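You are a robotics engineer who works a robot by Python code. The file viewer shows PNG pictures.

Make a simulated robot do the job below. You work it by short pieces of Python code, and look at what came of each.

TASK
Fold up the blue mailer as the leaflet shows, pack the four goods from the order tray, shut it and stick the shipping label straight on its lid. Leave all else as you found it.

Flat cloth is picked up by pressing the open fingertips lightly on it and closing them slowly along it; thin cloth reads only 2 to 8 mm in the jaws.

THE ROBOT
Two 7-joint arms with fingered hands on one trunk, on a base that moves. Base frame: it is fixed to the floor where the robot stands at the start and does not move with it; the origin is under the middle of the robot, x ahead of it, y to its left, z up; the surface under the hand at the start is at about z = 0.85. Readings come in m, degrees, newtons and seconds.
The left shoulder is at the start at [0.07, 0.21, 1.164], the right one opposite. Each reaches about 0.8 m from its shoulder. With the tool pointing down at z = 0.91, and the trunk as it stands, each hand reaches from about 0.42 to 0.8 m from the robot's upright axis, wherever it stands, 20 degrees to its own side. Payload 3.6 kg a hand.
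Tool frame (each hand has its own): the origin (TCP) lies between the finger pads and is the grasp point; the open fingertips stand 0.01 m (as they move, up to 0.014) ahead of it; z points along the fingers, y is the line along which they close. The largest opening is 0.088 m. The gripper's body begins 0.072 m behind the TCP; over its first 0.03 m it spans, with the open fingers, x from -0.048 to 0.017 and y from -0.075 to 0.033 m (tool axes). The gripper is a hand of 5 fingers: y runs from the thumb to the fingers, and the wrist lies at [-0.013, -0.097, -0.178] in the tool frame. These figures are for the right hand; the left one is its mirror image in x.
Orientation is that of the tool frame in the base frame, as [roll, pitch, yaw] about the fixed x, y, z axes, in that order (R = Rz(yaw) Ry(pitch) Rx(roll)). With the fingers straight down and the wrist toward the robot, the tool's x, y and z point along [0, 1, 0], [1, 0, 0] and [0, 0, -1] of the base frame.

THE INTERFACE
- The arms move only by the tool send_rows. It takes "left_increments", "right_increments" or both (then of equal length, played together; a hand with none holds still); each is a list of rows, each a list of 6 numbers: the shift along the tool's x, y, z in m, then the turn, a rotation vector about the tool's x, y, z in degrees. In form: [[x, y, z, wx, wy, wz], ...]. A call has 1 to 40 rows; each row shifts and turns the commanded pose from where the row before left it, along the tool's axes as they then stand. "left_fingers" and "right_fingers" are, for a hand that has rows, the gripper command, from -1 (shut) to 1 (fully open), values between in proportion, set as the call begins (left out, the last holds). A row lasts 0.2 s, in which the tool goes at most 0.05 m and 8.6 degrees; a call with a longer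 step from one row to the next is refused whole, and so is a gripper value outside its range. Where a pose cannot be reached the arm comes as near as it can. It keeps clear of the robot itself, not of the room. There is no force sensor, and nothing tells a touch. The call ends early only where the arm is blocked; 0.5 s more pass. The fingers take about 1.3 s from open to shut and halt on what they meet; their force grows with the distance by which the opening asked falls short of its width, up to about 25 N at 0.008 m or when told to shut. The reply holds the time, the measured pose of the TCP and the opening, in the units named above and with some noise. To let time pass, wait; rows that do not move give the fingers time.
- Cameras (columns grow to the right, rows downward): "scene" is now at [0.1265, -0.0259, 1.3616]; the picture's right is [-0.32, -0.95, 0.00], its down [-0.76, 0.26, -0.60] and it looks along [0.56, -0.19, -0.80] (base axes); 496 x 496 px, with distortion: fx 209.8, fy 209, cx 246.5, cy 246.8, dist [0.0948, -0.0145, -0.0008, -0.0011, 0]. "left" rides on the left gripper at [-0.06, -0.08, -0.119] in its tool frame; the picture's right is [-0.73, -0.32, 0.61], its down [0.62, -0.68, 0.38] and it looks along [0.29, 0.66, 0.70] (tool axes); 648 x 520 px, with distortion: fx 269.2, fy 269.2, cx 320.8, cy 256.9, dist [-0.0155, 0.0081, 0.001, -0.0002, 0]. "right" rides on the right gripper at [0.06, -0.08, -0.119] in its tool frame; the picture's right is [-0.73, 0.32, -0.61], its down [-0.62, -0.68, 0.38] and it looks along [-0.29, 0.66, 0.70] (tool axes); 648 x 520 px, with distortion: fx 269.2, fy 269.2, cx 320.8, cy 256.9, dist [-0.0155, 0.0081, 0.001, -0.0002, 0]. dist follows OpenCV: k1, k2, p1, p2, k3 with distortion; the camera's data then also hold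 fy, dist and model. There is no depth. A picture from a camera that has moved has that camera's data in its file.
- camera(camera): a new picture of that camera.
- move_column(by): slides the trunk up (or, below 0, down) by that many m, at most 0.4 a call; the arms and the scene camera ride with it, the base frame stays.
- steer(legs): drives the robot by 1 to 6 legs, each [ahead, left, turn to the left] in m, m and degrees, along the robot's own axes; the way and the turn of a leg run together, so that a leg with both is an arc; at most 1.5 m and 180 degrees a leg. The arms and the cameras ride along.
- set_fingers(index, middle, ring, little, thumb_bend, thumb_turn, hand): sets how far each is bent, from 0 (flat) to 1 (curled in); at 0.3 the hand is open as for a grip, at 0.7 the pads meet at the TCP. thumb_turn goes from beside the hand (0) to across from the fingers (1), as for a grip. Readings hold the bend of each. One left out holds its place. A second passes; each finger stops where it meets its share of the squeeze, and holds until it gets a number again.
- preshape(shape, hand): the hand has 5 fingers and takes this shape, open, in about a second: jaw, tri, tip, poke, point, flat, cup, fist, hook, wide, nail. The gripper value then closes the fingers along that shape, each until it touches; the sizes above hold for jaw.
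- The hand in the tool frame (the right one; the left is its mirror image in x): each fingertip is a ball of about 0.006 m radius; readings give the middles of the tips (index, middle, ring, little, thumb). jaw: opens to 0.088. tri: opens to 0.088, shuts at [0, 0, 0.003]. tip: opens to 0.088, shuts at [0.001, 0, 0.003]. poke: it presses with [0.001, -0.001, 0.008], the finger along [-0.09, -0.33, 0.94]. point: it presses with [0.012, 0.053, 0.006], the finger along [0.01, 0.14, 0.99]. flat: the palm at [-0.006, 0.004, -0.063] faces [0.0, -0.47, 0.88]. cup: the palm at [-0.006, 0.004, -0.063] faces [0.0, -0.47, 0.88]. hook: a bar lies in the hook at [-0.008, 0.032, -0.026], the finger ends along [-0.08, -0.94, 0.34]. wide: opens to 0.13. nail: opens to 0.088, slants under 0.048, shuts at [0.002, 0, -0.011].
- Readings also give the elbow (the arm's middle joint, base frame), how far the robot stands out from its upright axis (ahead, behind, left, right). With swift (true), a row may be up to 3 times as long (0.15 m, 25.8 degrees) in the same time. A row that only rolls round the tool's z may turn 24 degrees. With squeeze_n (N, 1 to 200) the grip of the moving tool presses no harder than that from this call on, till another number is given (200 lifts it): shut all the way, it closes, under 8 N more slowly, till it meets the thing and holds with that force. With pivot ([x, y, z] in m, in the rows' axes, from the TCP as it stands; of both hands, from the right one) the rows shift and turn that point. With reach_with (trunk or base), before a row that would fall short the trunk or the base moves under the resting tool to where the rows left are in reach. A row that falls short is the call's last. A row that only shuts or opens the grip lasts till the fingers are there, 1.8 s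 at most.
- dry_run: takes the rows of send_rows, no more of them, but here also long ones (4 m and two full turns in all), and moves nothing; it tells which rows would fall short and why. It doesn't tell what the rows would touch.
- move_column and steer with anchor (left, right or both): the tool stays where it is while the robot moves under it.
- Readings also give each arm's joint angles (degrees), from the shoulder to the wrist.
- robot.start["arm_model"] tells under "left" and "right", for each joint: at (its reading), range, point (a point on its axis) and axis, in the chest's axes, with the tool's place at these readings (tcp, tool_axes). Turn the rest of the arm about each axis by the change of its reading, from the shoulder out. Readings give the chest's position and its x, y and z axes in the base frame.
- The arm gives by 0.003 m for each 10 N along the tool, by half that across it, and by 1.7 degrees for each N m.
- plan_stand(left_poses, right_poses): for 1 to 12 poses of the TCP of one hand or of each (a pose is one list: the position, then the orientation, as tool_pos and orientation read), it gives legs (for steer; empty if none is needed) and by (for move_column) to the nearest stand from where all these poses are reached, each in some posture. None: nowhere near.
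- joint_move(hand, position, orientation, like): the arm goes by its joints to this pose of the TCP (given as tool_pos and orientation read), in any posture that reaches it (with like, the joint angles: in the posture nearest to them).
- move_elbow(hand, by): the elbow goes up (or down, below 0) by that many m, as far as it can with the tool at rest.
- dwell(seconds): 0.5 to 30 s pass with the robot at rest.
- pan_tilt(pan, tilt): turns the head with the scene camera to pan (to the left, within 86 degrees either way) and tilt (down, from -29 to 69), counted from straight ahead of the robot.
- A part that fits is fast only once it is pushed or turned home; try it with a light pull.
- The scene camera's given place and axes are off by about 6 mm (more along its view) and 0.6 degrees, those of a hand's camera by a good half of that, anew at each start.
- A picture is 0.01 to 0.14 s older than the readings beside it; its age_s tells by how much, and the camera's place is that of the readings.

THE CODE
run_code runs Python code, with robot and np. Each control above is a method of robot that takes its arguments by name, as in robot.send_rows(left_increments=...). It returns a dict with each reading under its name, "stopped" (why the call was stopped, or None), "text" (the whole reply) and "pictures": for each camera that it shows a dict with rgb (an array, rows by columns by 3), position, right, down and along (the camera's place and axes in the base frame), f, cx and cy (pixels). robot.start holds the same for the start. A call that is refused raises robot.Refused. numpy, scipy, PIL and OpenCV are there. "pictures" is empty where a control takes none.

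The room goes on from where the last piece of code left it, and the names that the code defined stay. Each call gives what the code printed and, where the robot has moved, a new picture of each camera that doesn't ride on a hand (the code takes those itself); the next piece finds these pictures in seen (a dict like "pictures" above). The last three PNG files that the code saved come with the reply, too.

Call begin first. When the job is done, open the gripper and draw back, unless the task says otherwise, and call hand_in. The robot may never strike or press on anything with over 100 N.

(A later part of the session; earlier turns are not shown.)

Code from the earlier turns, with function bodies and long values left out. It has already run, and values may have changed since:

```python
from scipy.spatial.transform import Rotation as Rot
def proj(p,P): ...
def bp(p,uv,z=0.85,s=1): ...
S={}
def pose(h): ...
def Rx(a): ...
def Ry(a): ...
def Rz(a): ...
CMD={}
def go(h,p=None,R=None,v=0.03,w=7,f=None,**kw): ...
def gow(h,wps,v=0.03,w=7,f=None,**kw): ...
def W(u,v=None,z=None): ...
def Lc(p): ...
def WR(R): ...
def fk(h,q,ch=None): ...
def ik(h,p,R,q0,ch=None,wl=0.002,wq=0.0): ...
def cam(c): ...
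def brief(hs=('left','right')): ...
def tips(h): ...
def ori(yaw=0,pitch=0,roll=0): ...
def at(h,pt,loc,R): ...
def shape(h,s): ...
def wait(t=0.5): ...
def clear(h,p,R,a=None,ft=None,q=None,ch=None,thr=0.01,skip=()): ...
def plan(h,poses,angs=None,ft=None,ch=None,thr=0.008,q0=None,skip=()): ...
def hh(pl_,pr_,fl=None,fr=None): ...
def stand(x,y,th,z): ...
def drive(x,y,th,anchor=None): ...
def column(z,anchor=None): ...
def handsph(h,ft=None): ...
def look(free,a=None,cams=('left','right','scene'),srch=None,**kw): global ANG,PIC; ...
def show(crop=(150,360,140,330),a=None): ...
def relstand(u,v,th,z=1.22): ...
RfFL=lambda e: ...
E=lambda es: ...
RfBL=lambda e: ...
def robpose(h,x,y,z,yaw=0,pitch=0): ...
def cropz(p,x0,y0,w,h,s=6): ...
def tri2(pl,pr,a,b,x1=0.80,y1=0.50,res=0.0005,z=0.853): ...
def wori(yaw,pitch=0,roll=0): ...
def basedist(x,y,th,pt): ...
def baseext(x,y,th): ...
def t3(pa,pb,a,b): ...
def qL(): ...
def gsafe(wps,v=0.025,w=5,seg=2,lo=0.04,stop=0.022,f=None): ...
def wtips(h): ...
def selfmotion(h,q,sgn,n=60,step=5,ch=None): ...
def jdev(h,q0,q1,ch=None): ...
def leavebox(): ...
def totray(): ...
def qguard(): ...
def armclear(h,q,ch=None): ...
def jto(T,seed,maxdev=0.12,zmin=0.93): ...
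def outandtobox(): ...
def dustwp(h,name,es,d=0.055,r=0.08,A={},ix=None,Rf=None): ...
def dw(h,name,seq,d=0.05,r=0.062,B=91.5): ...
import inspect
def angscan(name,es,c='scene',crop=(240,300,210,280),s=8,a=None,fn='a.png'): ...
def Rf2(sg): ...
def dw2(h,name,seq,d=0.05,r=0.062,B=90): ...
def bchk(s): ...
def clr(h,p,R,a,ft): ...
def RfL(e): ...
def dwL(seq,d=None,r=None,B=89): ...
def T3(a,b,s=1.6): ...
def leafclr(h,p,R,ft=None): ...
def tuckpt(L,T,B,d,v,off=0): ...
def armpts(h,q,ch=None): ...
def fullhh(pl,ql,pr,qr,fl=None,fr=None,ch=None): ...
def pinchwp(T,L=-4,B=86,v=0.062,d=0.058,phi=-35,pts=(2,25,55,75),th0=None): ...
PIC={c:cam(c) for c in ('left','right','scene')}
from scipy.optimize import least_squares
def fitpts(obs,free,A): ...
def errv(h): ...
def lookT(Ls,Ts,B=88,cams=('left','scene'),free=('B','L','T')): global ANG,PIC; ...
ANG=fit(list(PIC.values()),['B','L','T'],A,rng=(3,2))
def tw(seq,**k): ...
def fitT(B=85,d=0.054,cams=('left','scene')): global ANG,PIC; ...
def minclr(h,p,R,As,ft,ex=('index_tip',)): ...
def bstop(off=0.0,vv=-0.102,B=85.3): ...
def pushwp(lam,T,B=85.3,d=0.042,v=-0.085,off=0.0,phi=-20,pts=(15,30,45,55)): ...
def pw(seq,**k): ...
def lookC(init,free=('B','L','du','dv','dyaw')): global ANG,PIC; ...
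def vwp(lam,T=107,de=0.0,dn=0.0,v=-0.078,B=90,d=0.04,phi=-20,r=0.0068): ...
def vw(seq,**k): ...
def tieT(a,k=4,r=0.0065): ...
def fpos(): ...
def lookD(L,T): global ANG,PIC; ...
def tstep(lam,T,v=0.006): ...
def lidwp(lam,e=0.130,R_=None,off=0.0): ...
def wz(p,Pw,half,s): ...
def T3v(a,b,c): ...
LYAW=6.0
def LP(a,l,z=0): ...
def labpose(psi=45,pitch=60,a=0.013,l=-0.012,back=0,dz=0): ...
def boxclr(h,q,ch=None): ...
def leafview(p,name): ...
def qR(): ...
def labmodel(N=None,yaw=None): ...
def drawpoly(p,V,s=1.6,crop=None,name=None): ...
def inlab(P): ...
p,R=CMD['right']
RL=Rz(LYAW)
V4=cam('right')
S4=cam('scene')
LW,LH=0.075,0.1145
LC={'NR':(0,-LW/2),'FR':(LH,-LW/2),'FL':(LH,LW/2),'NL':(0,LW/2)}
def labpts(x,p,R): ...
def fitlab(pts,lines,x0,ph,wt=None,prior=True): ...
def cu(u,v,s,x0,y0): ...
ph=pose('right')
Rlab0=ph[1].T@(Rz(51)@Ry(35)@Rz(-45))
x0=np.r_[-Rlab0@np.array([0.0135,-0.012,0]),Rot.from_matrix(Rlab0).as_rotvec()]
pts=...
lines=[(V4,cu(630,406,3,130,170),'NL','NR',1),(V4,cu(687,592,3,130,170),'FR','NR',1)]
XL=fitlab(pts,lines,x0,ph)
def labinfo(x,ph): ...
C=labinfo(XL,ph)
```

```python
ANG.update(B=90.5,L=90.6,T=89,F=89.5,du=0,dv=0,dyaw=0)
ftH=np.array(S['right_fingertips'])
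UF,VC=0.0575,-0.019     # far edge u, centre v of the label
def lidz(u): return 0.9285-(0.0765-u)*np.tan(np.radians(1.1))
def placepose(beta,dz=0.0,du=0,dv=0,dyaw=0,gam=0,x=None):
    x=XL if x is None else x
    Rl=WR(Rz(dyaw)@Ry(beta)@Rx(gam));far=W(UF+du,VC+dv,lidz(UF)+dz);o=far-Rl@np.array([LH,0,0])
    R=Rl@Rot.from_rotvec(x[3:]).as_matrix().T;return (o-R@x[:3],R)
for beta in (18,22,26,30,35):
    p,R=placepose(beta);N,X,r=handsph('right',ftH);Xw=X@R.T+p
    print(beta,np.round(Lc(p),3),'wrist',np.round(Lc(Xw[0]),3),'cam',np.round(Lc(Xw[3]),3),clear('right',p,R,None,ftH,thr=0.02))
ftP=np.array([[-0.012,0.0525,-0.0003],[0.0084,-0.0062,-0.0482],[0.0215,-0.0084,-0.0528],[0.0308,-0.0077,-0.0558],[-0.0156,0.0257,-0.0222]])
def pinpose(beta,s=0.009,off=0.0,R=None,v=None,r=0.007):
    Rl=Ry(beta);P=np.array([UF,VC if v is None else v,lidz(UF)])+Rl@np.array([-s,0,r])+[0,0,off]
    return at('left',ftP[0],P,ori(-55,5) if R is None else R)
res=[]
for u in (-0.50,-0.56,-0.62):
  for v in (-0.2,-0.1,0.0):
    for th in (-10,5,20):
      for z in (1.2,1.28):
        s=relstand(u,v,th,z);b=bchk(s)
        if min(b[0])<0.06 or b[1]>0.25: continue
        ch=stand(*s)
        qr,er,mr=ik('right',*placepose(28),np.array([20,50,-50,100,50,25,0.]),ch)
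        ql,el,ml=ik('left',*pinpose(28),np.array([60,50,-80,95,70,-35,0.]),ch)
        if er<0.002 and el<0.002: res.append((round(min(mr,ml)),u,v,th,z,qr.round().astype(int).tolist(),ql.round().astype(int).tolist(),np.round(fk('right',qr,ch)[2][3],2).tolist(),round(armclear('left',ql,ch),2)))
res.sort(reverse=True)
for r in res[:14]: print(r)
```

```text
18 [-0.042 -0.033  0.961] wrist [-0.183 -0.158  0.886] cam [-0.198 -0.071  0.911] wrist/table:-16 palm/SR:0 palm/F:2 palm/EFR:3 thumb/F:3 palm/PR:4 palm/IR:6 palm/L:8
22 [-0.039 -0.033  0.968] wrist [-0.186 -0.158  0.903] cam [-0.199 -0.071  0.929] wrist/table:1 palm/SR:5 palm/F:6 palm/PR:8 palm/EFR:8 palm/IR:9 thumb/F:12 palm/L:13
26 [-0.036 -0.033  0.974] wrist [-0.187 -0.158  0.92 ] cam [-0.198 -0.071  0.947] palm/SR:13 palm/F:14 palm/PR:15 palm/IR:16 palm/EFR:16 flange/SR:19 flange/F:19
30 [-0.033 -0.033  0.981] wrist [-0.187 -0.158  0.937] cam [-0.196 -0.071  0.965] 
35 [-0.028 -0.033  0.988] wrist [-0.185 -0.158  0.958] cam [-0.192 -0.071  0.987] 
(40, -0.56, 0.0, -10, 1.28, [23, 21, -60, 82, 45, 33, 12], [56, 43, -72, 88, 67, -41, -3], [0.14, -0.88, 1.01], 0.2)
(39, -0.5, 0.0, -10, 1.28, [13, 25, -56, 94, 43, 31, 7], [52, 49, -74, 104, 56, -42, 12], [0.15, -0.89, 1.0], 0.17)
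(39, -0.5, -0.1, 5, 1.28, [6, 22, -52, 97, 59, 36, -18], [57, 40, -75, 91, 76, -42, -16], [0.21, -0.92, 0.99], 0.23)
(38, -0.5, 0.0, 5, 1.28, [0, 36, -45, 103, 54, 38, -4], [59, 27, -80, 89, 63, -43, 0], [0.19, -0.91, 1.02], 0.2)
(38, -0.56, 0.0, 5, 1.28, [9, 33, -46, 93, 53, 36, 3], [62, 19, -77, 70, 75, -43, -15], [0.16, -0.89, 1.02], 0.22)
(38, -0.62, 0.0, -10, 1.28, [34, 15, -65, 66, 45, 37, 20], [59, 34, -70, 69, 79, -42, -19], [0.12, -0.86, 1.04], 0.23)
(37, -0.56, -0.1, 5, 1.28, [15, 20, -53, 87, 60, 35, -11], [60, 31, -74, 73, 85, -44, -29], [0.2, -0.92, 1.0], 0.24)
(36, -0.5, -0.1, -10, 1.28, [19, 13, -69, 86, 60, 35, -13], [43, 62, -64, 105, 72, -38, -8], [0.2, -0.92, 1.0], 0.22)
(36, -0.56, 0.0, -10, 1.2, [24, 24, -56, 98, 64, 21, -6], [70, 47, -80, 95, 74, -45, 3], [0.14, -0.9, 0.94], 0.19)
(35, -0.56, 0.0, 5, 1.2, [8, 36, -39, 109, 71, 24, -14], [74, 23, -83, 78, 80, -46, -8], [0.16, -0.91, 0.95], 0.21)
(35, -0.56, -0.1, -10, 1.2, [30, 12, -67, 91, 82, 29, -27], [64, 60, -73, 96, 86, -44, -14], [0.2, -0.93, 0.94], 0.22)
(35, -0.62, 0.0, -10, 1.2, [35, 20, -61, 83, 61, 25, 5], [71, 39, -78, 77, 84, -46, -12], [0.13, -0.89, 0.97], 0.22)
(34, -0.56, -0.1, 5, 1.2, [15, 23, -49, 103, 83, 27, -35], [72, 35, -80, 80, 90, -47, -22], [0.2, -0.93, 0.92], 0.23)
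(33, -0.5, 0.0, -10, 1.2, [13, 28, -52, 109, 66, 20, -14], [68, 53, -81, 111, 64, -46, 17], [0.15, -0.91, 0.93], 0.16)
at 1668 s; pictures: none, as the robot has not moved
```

```python
s=relstand(-0.56,-0.03,-2.5,1.31);print(np.round(s,3),bchk(s))
p,R=CMD['right']
wp=[(np.array([0.57,-0.05,1.07]),R),(np.array([0.53,-0.12,1.11]),wori(55,58))]
plan('right',wp,thr=0.03)
gow('right',wp,v=0.015,w=3)
C=labinfo(XL,pose('right'));print({k:v.round(3) for k,v in C.items()},S['right_elbow'],wtips('left')[:,2].min())
column(1.31)
drive(-0.11,-0.10,16)
drive(s[0],s[1],s[2])
print(bchk(S['robot x, y, heading']),Lc(np.r_[S['robot x, y, heading'][:2],0]));brief()
V5=cam('right');C=labinfo(XL,pose('right'));drawpoly(V5,np.array(list(C.values())),s=1.6,name='c.png');
```

```text
[-0.098 -0.649 16.247  1.31 ] ([0.142, 0.802], 0.123)
r [0.265 0.323 1.07 ] [ 33  56 -56 102  73  17 -14] m42 | 
r [0.205 0.269 1.11 ] [ 35  76 -60 113  63  22   6] m31 | 
right [0.2041 0.2698 1.1089] op 0.0013 err [-1.   0.4 -1.1] [0.2 0.2 0.2] q [ 34  76 -60 114  64  22   4]
tips in label frame [[ 0.0068 -0.0086  0.0052]
 [ 0.0163 -0.0178  0.0052]
 [ 0.0109 -0.0128 -0.0038]]
normal in tool [0.087 0.991 0.099] axis in tool [-0.73  -0.004  0.683]
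{'NR': array([ 0.525, -0.14 ,  1.124]), 'FR': array([ 0.631, -0.133,  1.082]), 'FL': array([ 0.613, -0.071,  1.045]), 'NL': array([ 0.507, -0.078,  1.087])} [0.2365, -0.5008, 1.2179] 1.230108327853455
None [-0.033, -0.052, 1.3081] []
None [-0.108, -0.0998, 16.2] []
None [-0.1004, -0.6493, 16.1] []
([0.144, 0.802], 0.121) [-0.56195576 -0.02922597  0.        ]
left [-0.1247  0.1708  1.2546] op 0.043 err [0. 0. 0.] [0. 0. 0.] q [104  76 -79 140  73 -76  57]
right [-0.0478 -0.272   1.1297] op 0.0013 err [0. 0. 0.] [0. 0. 0.] q [ 35  76 -60 114  65  22   4]
tips in label frame [[ 0.0068 -0.0086  0.0052]
 [ 0.0163 -0.0178  0.0052]
 [ 0.0109 -0.0128 -0.0038]]
normal in tool [0.087 0.991 0.099] axis in tool [-0.73  -0.004  0.683]
at 1679 s; pictures: scene, c.png
```

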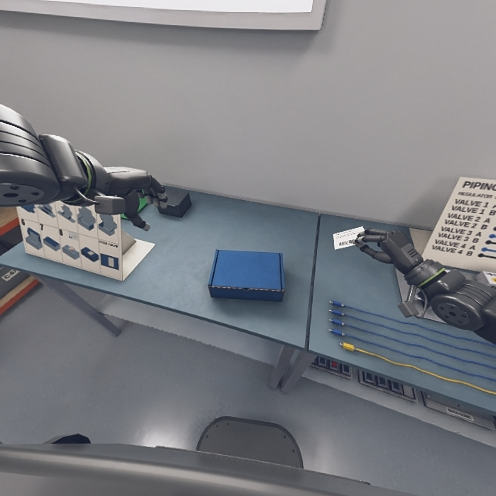

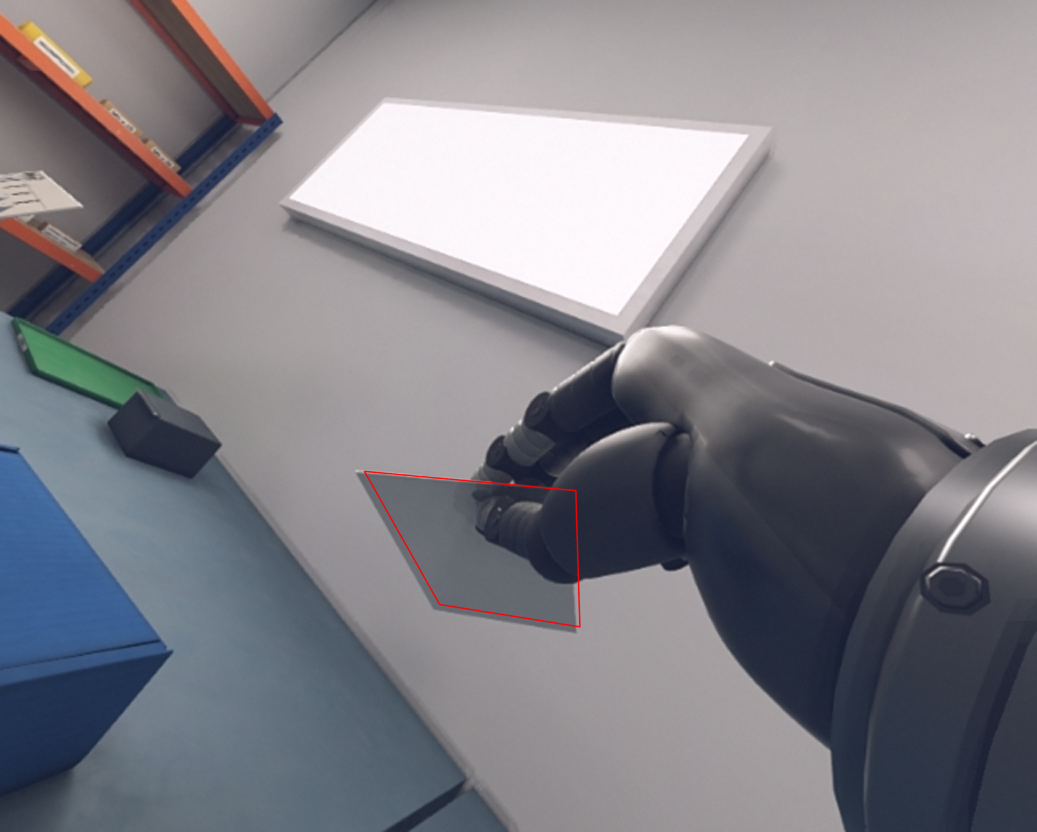

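```python
shape('left','point');ftP=np.array(S['left_fingertips'])
wl=at('left',ftP[0],(0.03,0.075,1.02),ori(-55,5))
plan('left',[(W(-0.06,0.14,1.15),ori(-35,8)),wl],thr=0.03)
gow('left',[(W(-0.06,0.14,1.15),ori(-35,8)),wl],v=0.03);print(armclear('left',qL()))
wait(1)
look(['F','B','L','du','dv','dyaw'],dict(L=91))
CR=(185,325,215,330)
show(crop=CR)
drawpoly(PIC['right'],np.array(list(labpts(XL,*pose('right'))[0].values())),s=3,crop=(130,480,170,480),name='c.png');
```

```text
l [-0.06  0.14  1.15] [ 88  69 -87 123  70 -50  29] m21 | 
l [0.009 0.127 1.014] [ 69  52 -83  91  91 -40 -20] m41 | 
left [0.0094 0.1272 1.0146] op 0.0 err [0.3 0.3 0.6] [-0.1 -0.2 -0. ] q [ 75  53 -92  93  94 -36 -20]
0.194787570273189
{'F': 87.5, 'B': 94.5, 'L': 88.8, 'du': 0.0022, 'dv': 0.0023, 'dyaw': 0.3} n 606 med 0.46
at 1685 s; pictures: scene, a.png, b.png, c.png
```

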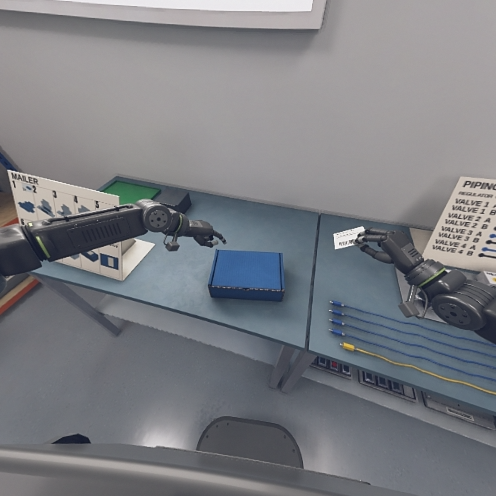

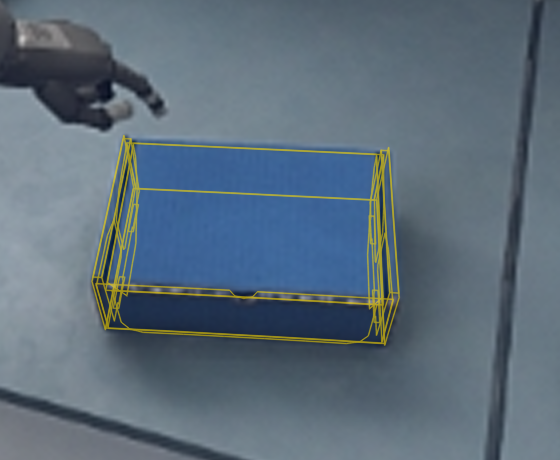

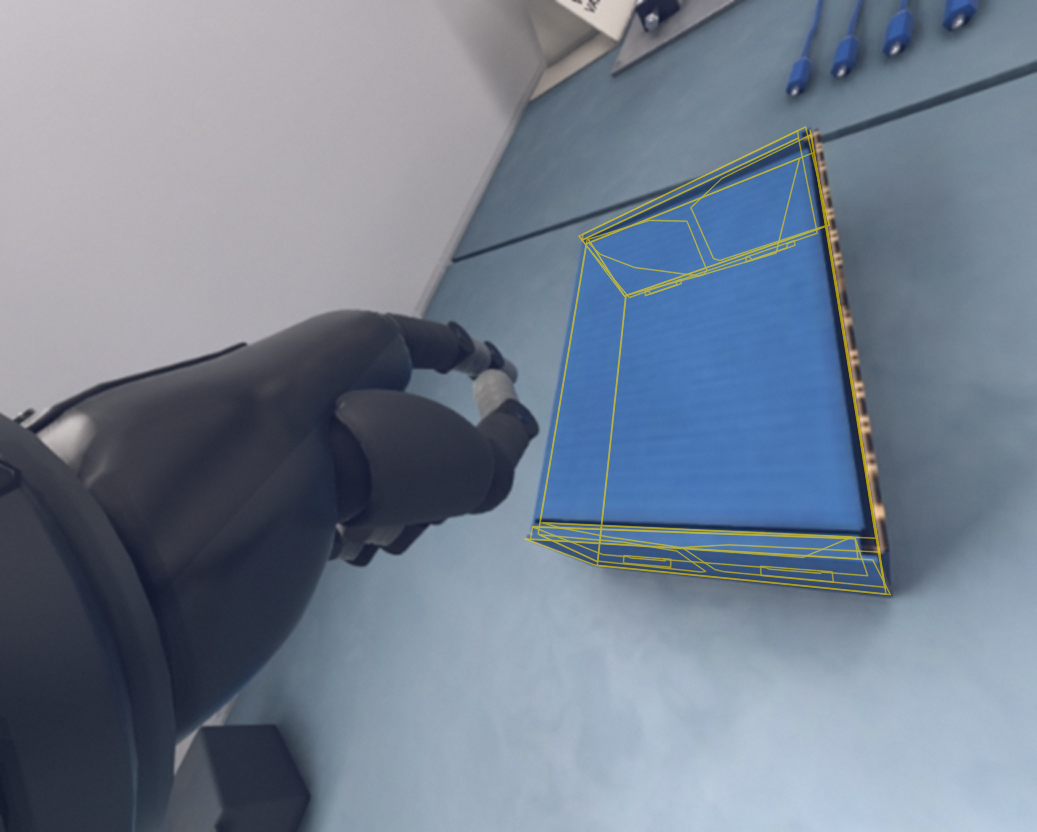

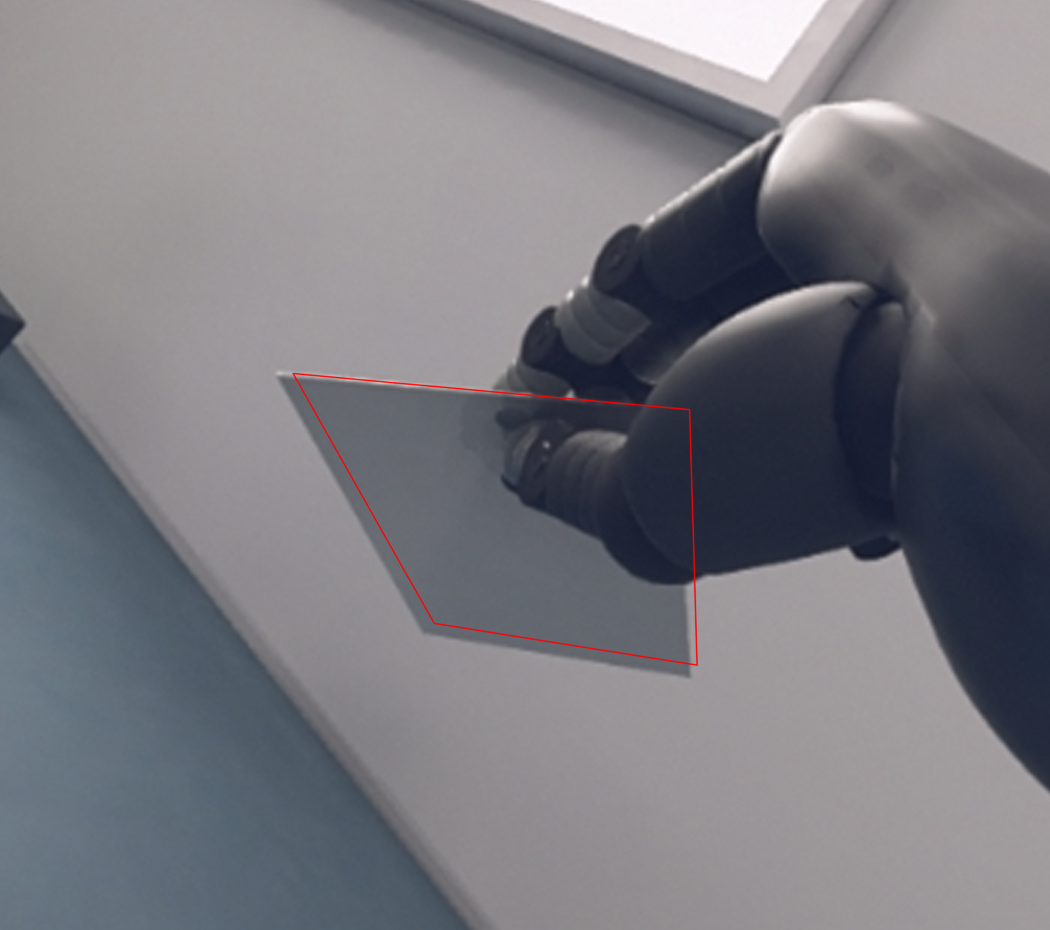

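```python
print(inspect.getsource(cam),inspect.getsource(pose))
def camtool(pic,ph): return (ph[1].T@(pic['position']-ph[0])).round(4),(ph[1].T@pic['along']).round(4),(ph[1].T@pic['right']).round(4)
print(camtool(V4,ph))
for i in range(3):
    wait(0.5);pc=cam('right');print(camtool(pc,pose('right')),pose('right')[0].round(4))
```

```text
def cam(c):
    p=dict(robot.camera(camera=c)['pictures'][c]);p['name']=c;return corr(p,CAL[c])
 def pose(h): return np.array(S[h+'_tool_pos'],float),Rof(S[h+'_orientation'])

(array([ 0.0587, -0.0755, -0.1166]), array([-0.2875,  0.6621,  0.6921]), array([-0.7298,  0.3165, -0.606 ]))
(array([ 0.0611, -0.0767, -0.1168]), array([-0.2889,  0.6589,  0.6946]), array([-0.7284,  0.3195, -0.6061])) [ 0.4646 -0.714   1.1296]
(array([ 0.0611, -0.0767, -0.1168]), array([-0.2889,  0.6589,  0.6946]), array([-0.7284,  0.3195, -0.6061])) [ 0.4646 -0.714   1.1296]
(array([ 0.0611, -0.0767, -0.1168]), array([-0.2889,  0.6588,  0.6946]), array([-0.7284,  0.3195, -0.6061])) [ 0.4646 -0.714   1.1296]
at 1687 s; pictures: scene
```

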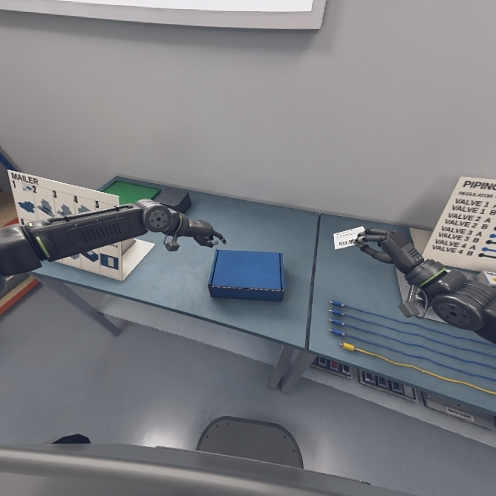

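```python
ANG.update(F=89,B=90.5,L=90.8,du=0,dv=0.001,dyaw=0.1)
BETA=31
w1=placepose(BETA,dz=0.10,dv=-0.06);w2=placepose(BETA,dz=0.025)
q=None
for w in (w1,w2,placepose(BETA)):
    q=plan('right',[w],q0=q,thr=0.02);print(np.round(fk('right',q)[2][3],3),hh(pose('left'),w))
gow('right',[w1],v=0.02,w=3);gow('right',[w2],v=0.012,w=3);wait(0.5);print(S['right_elbow'])
PIC={c:cam(c) for c in ('left','right','scene')}
C=labpts(XL,*pose('right'))[0];V=np.array(list(C.values()));print(Lc(V).round(4))
drawpoly(PIC['left'],V,s=3,crop=(280,600,60,400),name='b.png');drawpoly(PIC['right'],V,s=1.6,name='c.png');drawpoly(PIC['scene'],V,s=7,crop=(200,320,225,330),name='a.png');
```

```text
r [-0.032 -0.093  1.082] [ 26  40 -58 105  82  29 -13] m39 | 
[ 0.193 -0.969  1.087] ('index', 'index_tip', np.float64(0.173))
r [-0.032 -0.033  1.007] [ 26  28 -66  88  70  37  -7] m44 | 
[ 0.19  -0.907  1.057] ('index_tip', 'index_tip', np.float64(0.109))
r [-0.032 -0.033  0.982] [ 26  26 -68  82  66  40  -2] m41 | 
[ 0.188 -0.898  1.053] ('index_tip', 'index_tip', np.float64(0.113))
right [-0.0336 -0.0909  1.0826] op 0.0011 err [-1.8  2.3  0.5] [-0.2 -0.1 -0.4] q [ 25  40 -58 106  83  29 -15]
right [-0.0332 -0.0321  1.0072] op 0.001 err [-1.5  1.1  0.1] [-0.2 -0.2 -0.4] q [ 26  28 -66  89  70  37  -8]
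[0.186, -0.9086, 1.0576]
[[-0.0423 -0.0555  1.0123]
 [ 0.056  -0.0563  0.9535]
 [ 0.0563  0.0187  0.9531]
 [-0.0419  0.0195  1.0119]]
at 1692 s; pictures: scene, b.png, c.png, a.png
```

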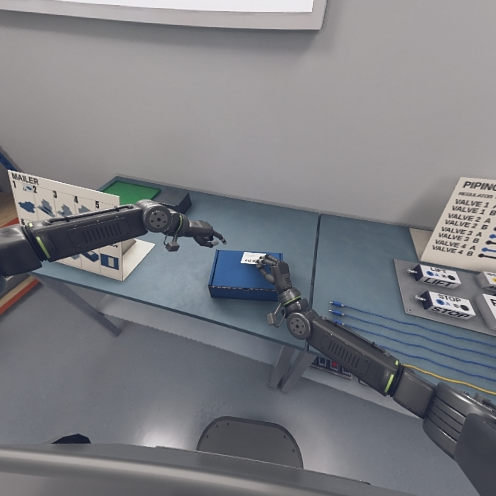

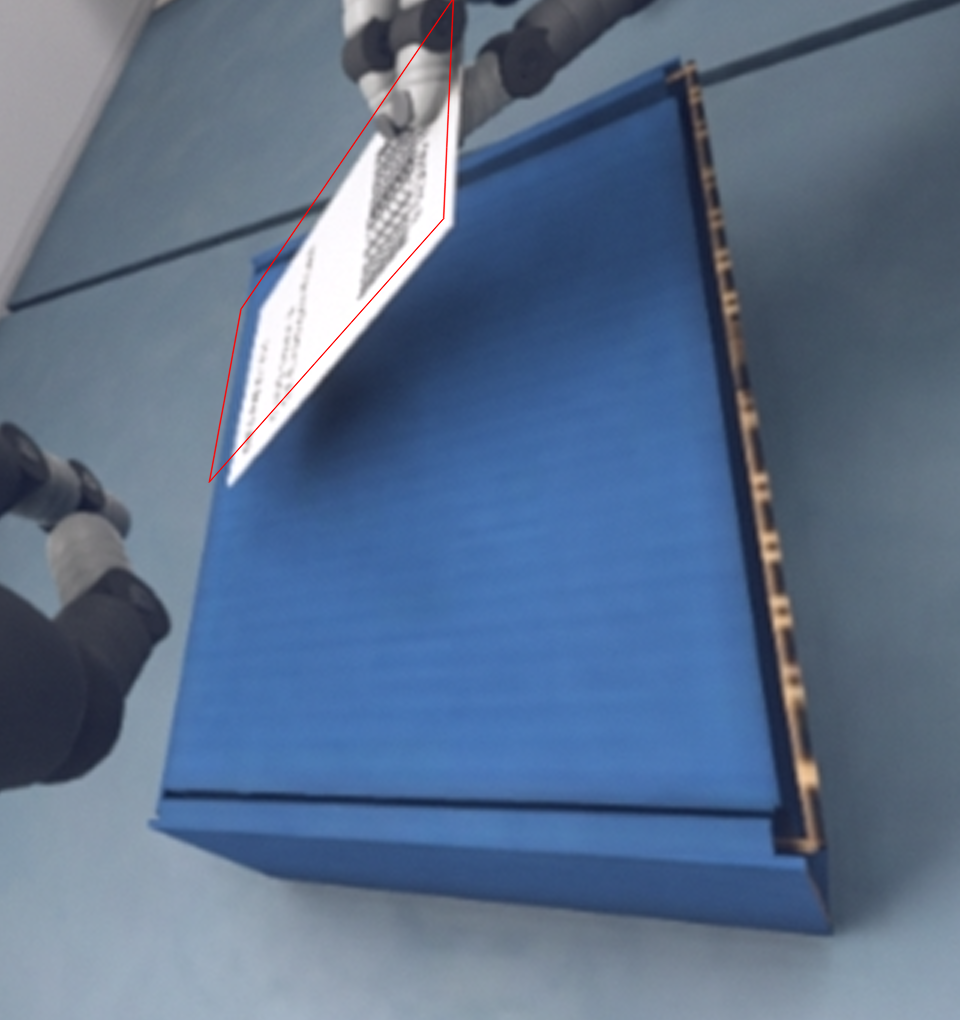

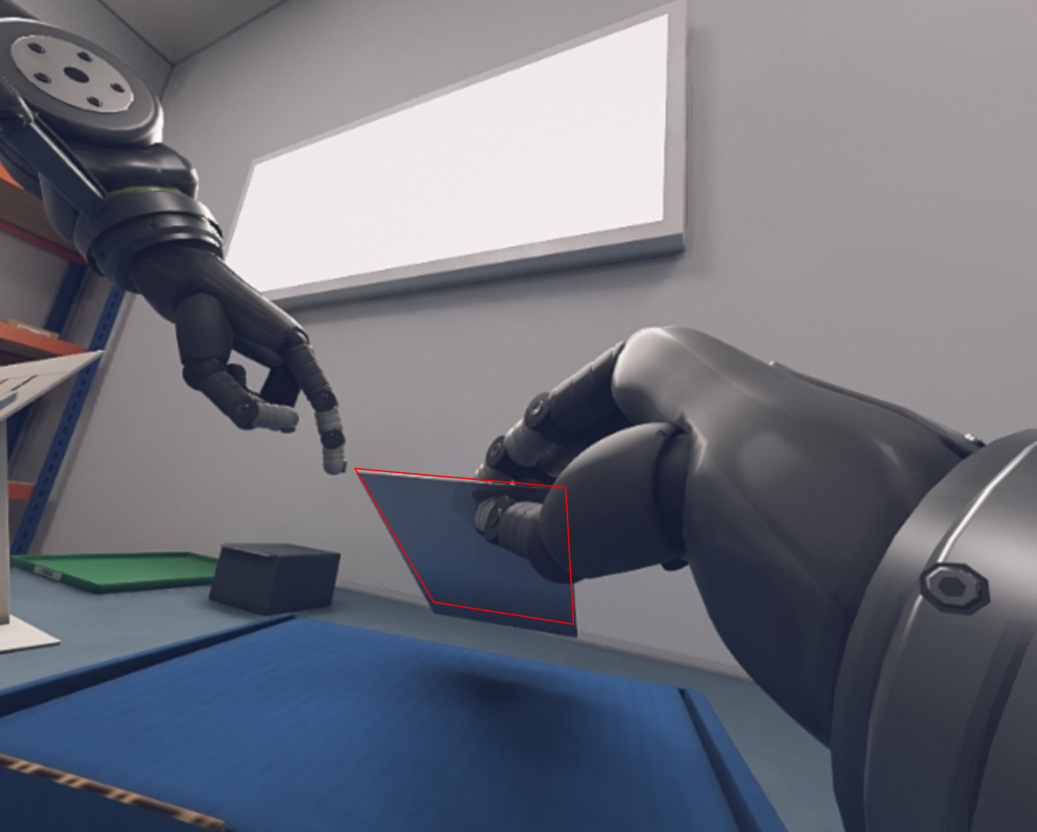

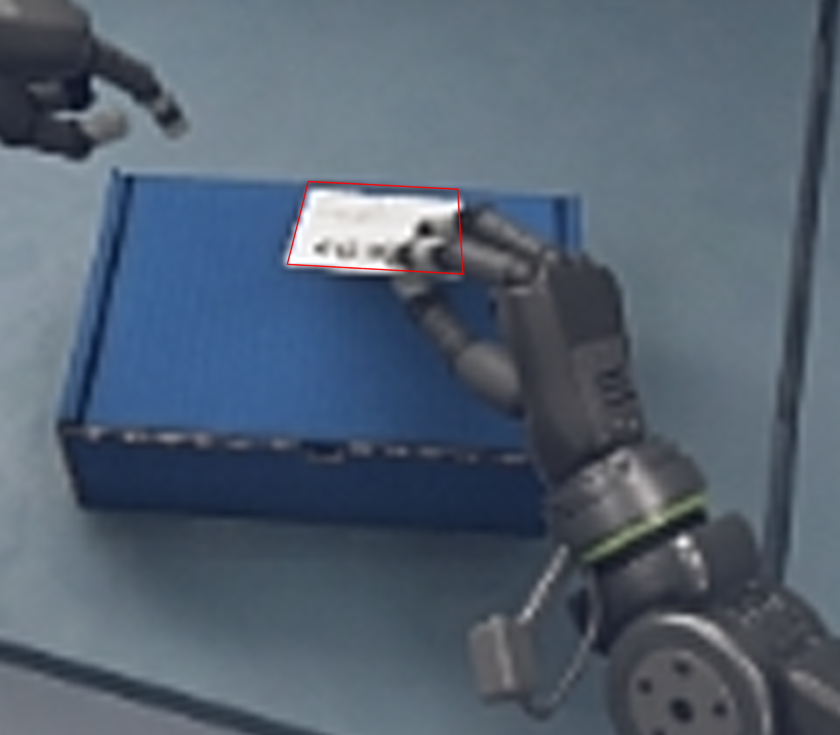

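```python
l,r_,sc_=PIC['left'],PIC['right'],PIC['scene']
drawpoly(r_,None,s=4,crop=(200,400,270,420),name='c.png')
ph=pose('right')
pts=[(l,cu(229,487,3,280,60),'FL',1),(l,cu(260,311,3,280,60),'FR',1),(l,cu(453,227,3,280,60),'NL',1),
     (r_,cu(357,471,1.6,0,0),'NL',.5),(r_,cu(434,613,1.6,0,0),'FL',.5),(r_,cu(577,636,1.6,0,0),'FR',.5)]
lines=[(l,cu(462,70,3,280,60),'NL','NR',1),(l,cu(383,135,3,280,60),'FR','NR',1)]
XL2=fitlab(pts,lines,XL,ph,prior=False)
C=labinfo(XL2,ph);V=np.array(list(C.values()));print(Lc(V).round(4))
bp_=[((149,822),(0.078,0.121,0.931)),((803,868),(-0.078,0.121,0.931)),((252,258),(0.078,-0.121,0.931)),((679,60),(-0.074,-0.121,0.931)),((832,933),(-0.078,0.121,0.85)),((268,874),(0.078,0.121,0.85))]
def fb(x):
    return np.concatenate([proj(l,W(Rz(x[2])@np.array(P_)+[x[0],x[1],x[3]]))-np.array(cu(*uv,3,280,60)) for uv,P_ in bp_])
rr=least_squares(fb,[0,0,0,0],x_scale=[.001,.001,1,.001]);print(rr.x.round(4),rr.fun.round(1))
for uv in [(162,790),(776,803),(258,272),(676,98)]:
    print(Lc(bp(l,cu(*uv,3,280,60),0.927,1)).round(4))
```

```text
res [-0.8 -0.9  0.1  0.3 -0.4 -0.6 -1.5  1.2 -0.4  0.5 -0.6  1.2 -0.3  1.1]
tips in label frame [[ 0.0066 -0.0083  0.0087]
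 [ 0.0162 -0.0174  0.0092]
 [ 0.0111 -0.0126 -0.0001]]
normal in tool [0.052 0.993 0.11 ] axis in tool [-0.742 -0.035  0.669]
[[-0.0447 -0.0556  1.0093]
 [ 0.0516 -0.0581  0.9473]
 [ 0.0535  0.0169  0.9474]
 [-0.0427  0.0194  1.0094]]
[-0.0014  0.0019 -0.6673 -0.0027] [-0.8 -0.8 -1.  -0.2  0.9 -1.3 -1.9 -0.8  0.2  2.   4.3  0.4]
[0.075  0.1124 0.927 ]
[-0.0758  0.1118  0.927 ]
[ 0.0727 -0.1091  0.927 ]
[-0.076  -0.1009  0.927 ]
at 1692 s; pictures: c.png
```

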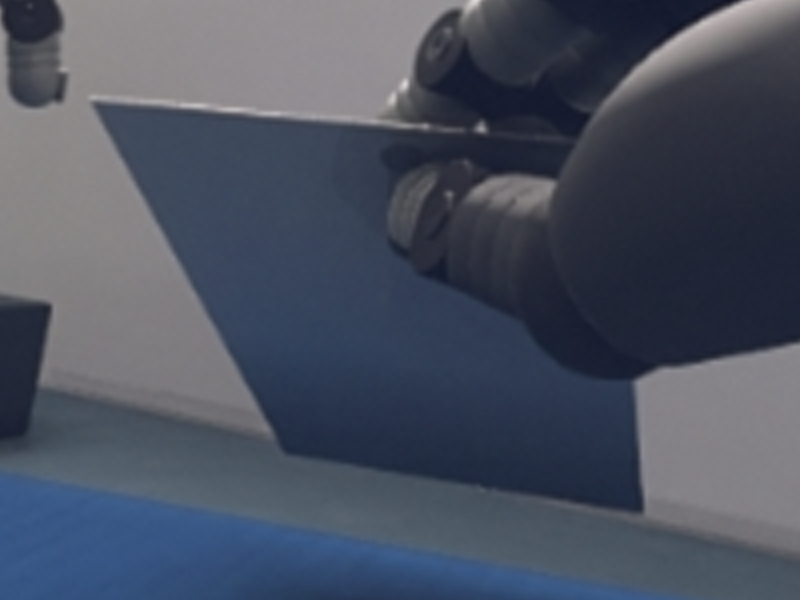

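```python
def relmove(h,d,dyaw=0,piv=None,v=0.005):
    p,R=CMD[h];Q=Rz(dyaw);piv=p if piv is None else piv
    go(h,piv+Q@(p-piv)+WR(np.eye(3))@np.array(d,float),Q@R,v=v,w=2)
far=(C['FL']+C['FR'])/2
relmove('right',[0.004,0.0025,-0.014],1.0,far)
go('left',*at('left',ftP[0],(0.045,0.045,0.995),ori(-58,3)),v=0.02);wait(0.5)
PIC={c:cam(c) for c in ('left','right','scene')}
C=labpts(XL2,*pose('right'))[0];V=np.array(list(C.values()));print(Lc(V).round(4))
drawpoly(PIC['left'],None,s=3,crop=(280,620,20,400),name='b.png');drawpoly(PIC['right'],None,s=3,crop=(130,500,250,480),name='c.png');
```

```text
right [-0.0284 -0.0305  0.9941] op 0.001 err [-0.8  1.7  1. ] [-0.3 -0.  -0.3] q [ 27  27 -68  84  68  39  -3]
left [0.0264 0.0985 0.9924] op 0.0 err [-0.4  0.4  1.5] [-0.2 -0.1 -0.1] q [ 74  45 -93  84  97 -37 -25]
[[-0.039  -0.054   0.9961]
 [ 0.057  -0.0544  0.9336]
 [ 0.0574  0.0206  0.9337]
 [-0.0386  0.021   0.9962]]
at 1695 s; pictures: scene, b.png, c.png
```

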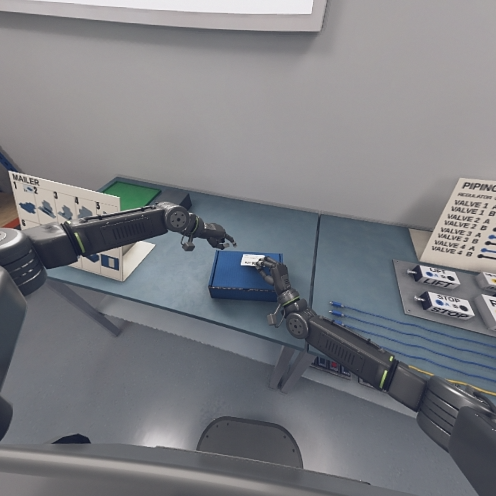

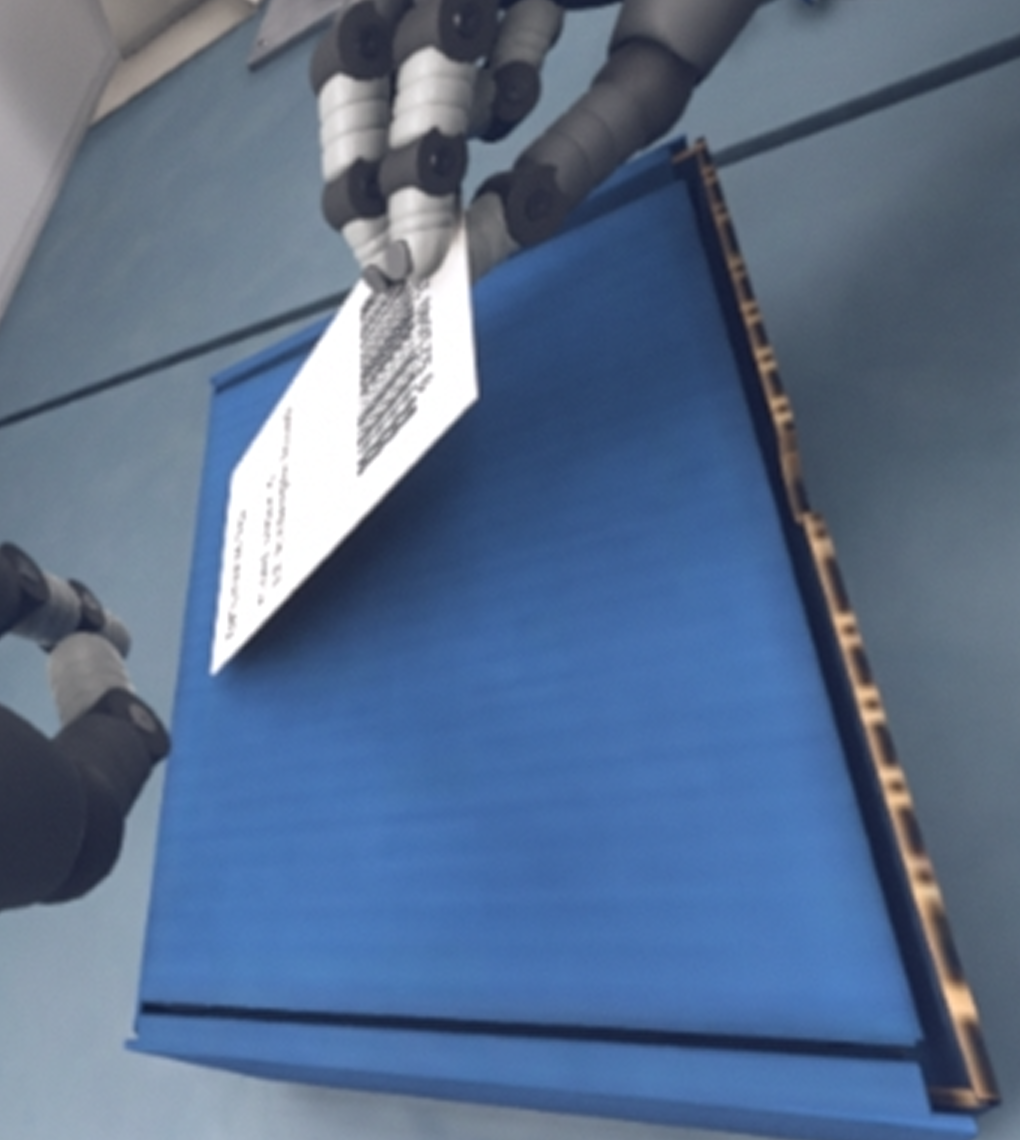

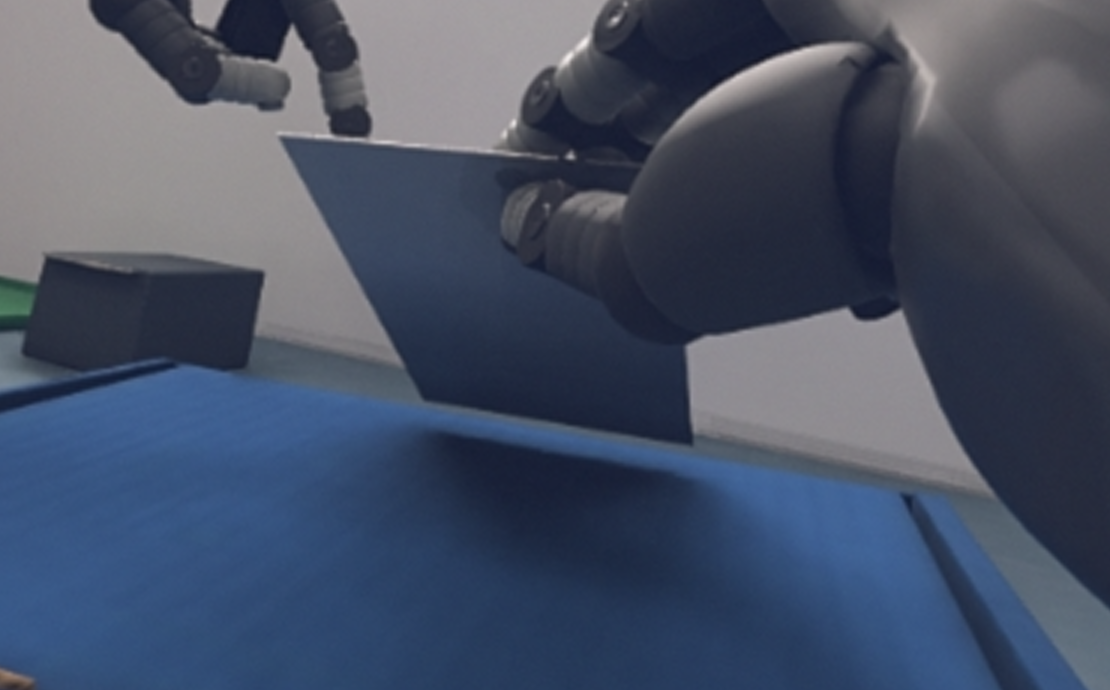

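```python
l,r_=PIC['left'],PIC['right'];ph=pose('right')
pts=[(l,cu(213,675,3,280,20),'FL',1),(l,cu(232,472,3,280,20),'FR',1),(l,cu(478,399,3,280,20),'NL',1),
     (r_,cu(277,134,3,130,250),'NL',.5),(r_,cu(424,400,3,130,250),'FL',.5),(r_,cu(693,445,3,130,250),'FR',.5)]
lines=[(l,cu(465,230,3,280,20),'NL','NR',1),(l,cu(360,281,3,280,20),'FR','NR',1)]
XL3=fitlab(pts,lines,XL2,ph,prior=False)
C=labinfo(XL3,ph);V=Lc(np.array(list(C.values())));print(V.round(4),'yaw',np.degrees(np.arctan2(-(V[2]-V[1])[0],(V[2]-V[1])[1])))
def ang(a,b): d=b-a;return round(float(np.degrees(np.arctan2(d[1],d[0]))),2)
B_=lambda uv,z: Lc(bp(l,cu(*uv,3,280,20),z,1))
bl,br,fl_,fr_=B_((141,1003),0.927),B_((213,392),0.927),B_((920,1041),0.924),B_((685,181),0.924)
print(bl.round(4),br.round(4),fl_.round(4),fr_.round(4),'back',ang(br,bl)-90,'front',ang(fr_,fl_)-90,'left',ang(fl_,bl))
a_,b_=B_((213,675),V[2][2]),B_((232,472),V[1][2]);print('label far edge',a_.round(4),b_.round(4),ang(b_,a_)-90)
Br=lambda uv,z: Lc(bp(r_,cu(*uv,3,130,250),z,1))
print('right cam back edge',Br((180,365),0.9285).round(4),Br((903,493),0.9285).round(4))
```

```text
res [-0.2 -0.8 -0.2  0.8 -0.1 -0.3 -1.1  0.1  0.1  0.5  0.2  0.1  0.   0.1]
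tips in label frame [[ 0.0078 -0.0086  0.0081]
 [ 0.0175 -0.0176  0.0085]
 [ 0.0124 -0.0127 -0.0007]]
normal in tool [0.057 0.991 0.123] axis in tool [-0.75  -0.039  0.66 ]
[[-0.0398 -0.0537  0.9977]
 [ 0.0558 -0.0554  0.9348]
 [ 0.0564  0.0196  0.9337]
 [-0.0393  0.0213  0.9966]] yaw -0.440960286226374
[0.0739 0.1117 0.927 ] [ 0.0741 -0.1115  0.927 ] [-0.0763  0.1109  0.924 ] [-0.0766 -0.1052  0.924 ] back 0.060000000000002274 front -0.09000000000000341 left 0.31
label far edge [0.0561 0.0204 0.9337] [ 0.0557 -0.0564  0.9348] -0.3499999999999943
right cam back edge [0.073  0.1114 0.9285] [ 0.0717 -0.1086  0.9285]
at 1695 s; pictures: none, as the robot has not moved
```

```python
far=(C['FL']+C['FR'])/2
relmove('right',[0.0,-0.0005,-0.0065],0.5,far,v=0.002);wait(0.5)
PIC={c:cam(c) for c in ('left','right')}
drawpoly(PIC['left'],None,s=3,crop=(280,620,20,400),name='b.png');drawpoly(PIC['right'],None,s=3,crop=(130,500,250,480),name='c.png');
```

```text
right [-0.0275 -0.0311  0.985 ] op 0.001 err [-0.1  2.3 -1.6] [-0.3  0.1 -0.2] q [ 28  26 -70  82  66  40   0]
at 1696 s; pictures: scene, b.png, c.png
```

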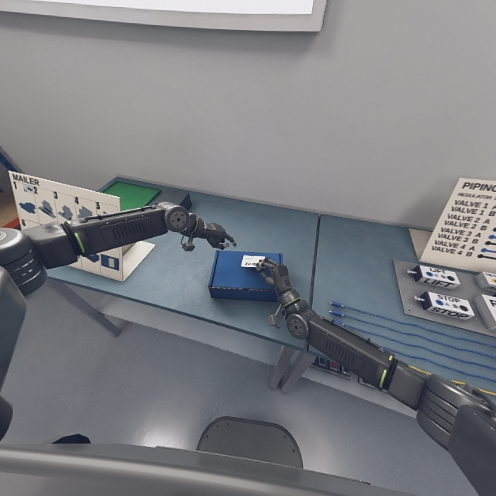

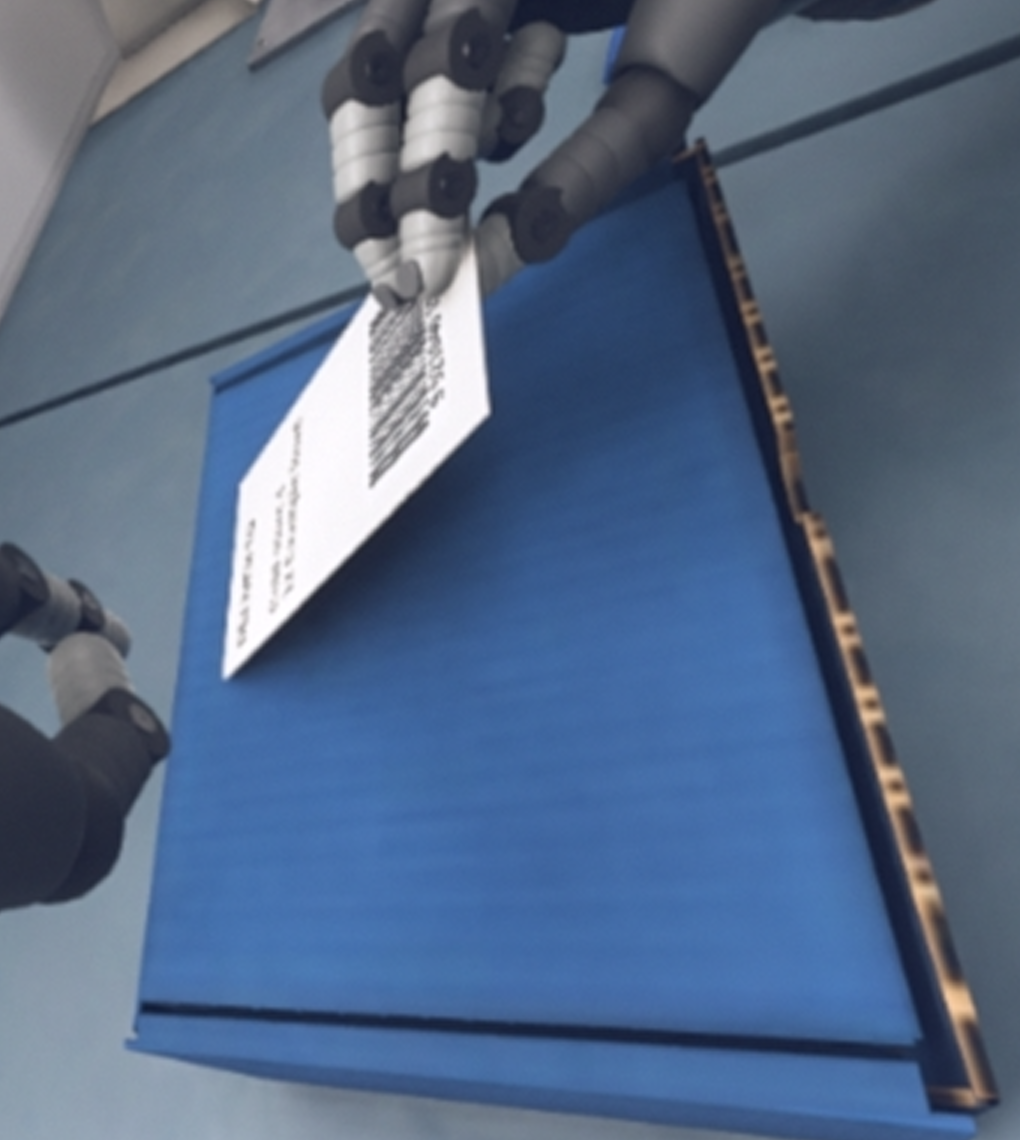

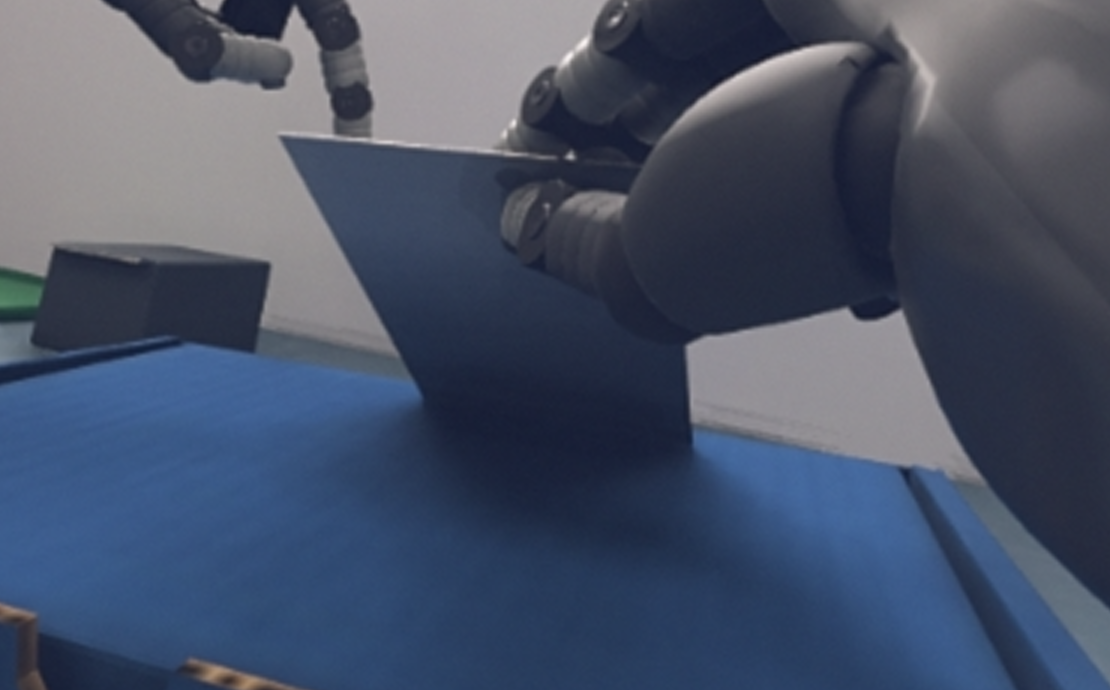

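```python
l=PIC['left']
a_,b_=B_((224,681),0.927),B_((240,484),0.927);print('label far edge',a_.round(4),b_.round(4),ang(b_,a_)-90)
uF=(a_[0]+b_[0])/2;bt=np.radians(32)
PINC=np.array([uF-0.010*np.cos(bt)+0.007*np.sin(bt),-0.023,0.927+0.010*np.sin(bt)+0.007*np.cos(bt)]);print(PINC)
RP=ori(-58,3)
def pinw(dz,du=0): return at('left',ftP[0],PINC+[du,0,dz],RP)
print(hh(pinw(0),pose('right')));plan('left',[pinw(0.03),pinw(0)],thr=0.02)
gow('left',[pinw(0.035,0.005)],v=0.015);gow('left',[pinw(0.006,0.002)],v=0.006);wait(0.5)
print(tips('left').round(4))
PIC={c:cam(c) for c in ('left','right','scene')}
drawpoly(PIC['left'],None,s=3,crop=(220,580,60,400),name='b.png');drawpoly(PIC['scene'],None,s=8,crop=(200,300,225,315),name='a.png');
```

```text
label far edge [0.0567 0.0189 0.927 ] [ 0.0575 -0.0581  0.927 ] 0.5900000000000034
[ 0.05233503 -0.023       0.93823553]
('thumb', 'middle_tip', np.float64(0.056))
l [0.034 0.03  0.964] [ 70  33 -90  76  88 -36 -18] m45 | 
l [0.034 0.03  0.934] [ 65  31 -87  72  86 -36 -22] m45 | index_tip/L:3 index/L:15 index_tip/B:18
left [0.039  0.0308 0.9717] op 0.0 err [-0.1  0.7  2.5] [-0.1  0.1 -0.1] q [ 73  34 -93  77  91 -35 -18]
left [0.0378 0.0295 0.9415] op 0.0 err [ 1.7 -0.6  1.3] [-0.3 -0.  -0.2] q [ 71  32 -96  74  92 -32 -21]
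[[ 0.0552 -0.0219  0.9442]
 [ 0.0401  0.0408  0.9882]
 [ 0.0495  0.0493  0.994 ]
 [ 0.0585  0.0571  0.9966]
 [ 0.0374  0.0011  0.9651]]
at 1700 s; pictures: scene, b.png, a.png
```

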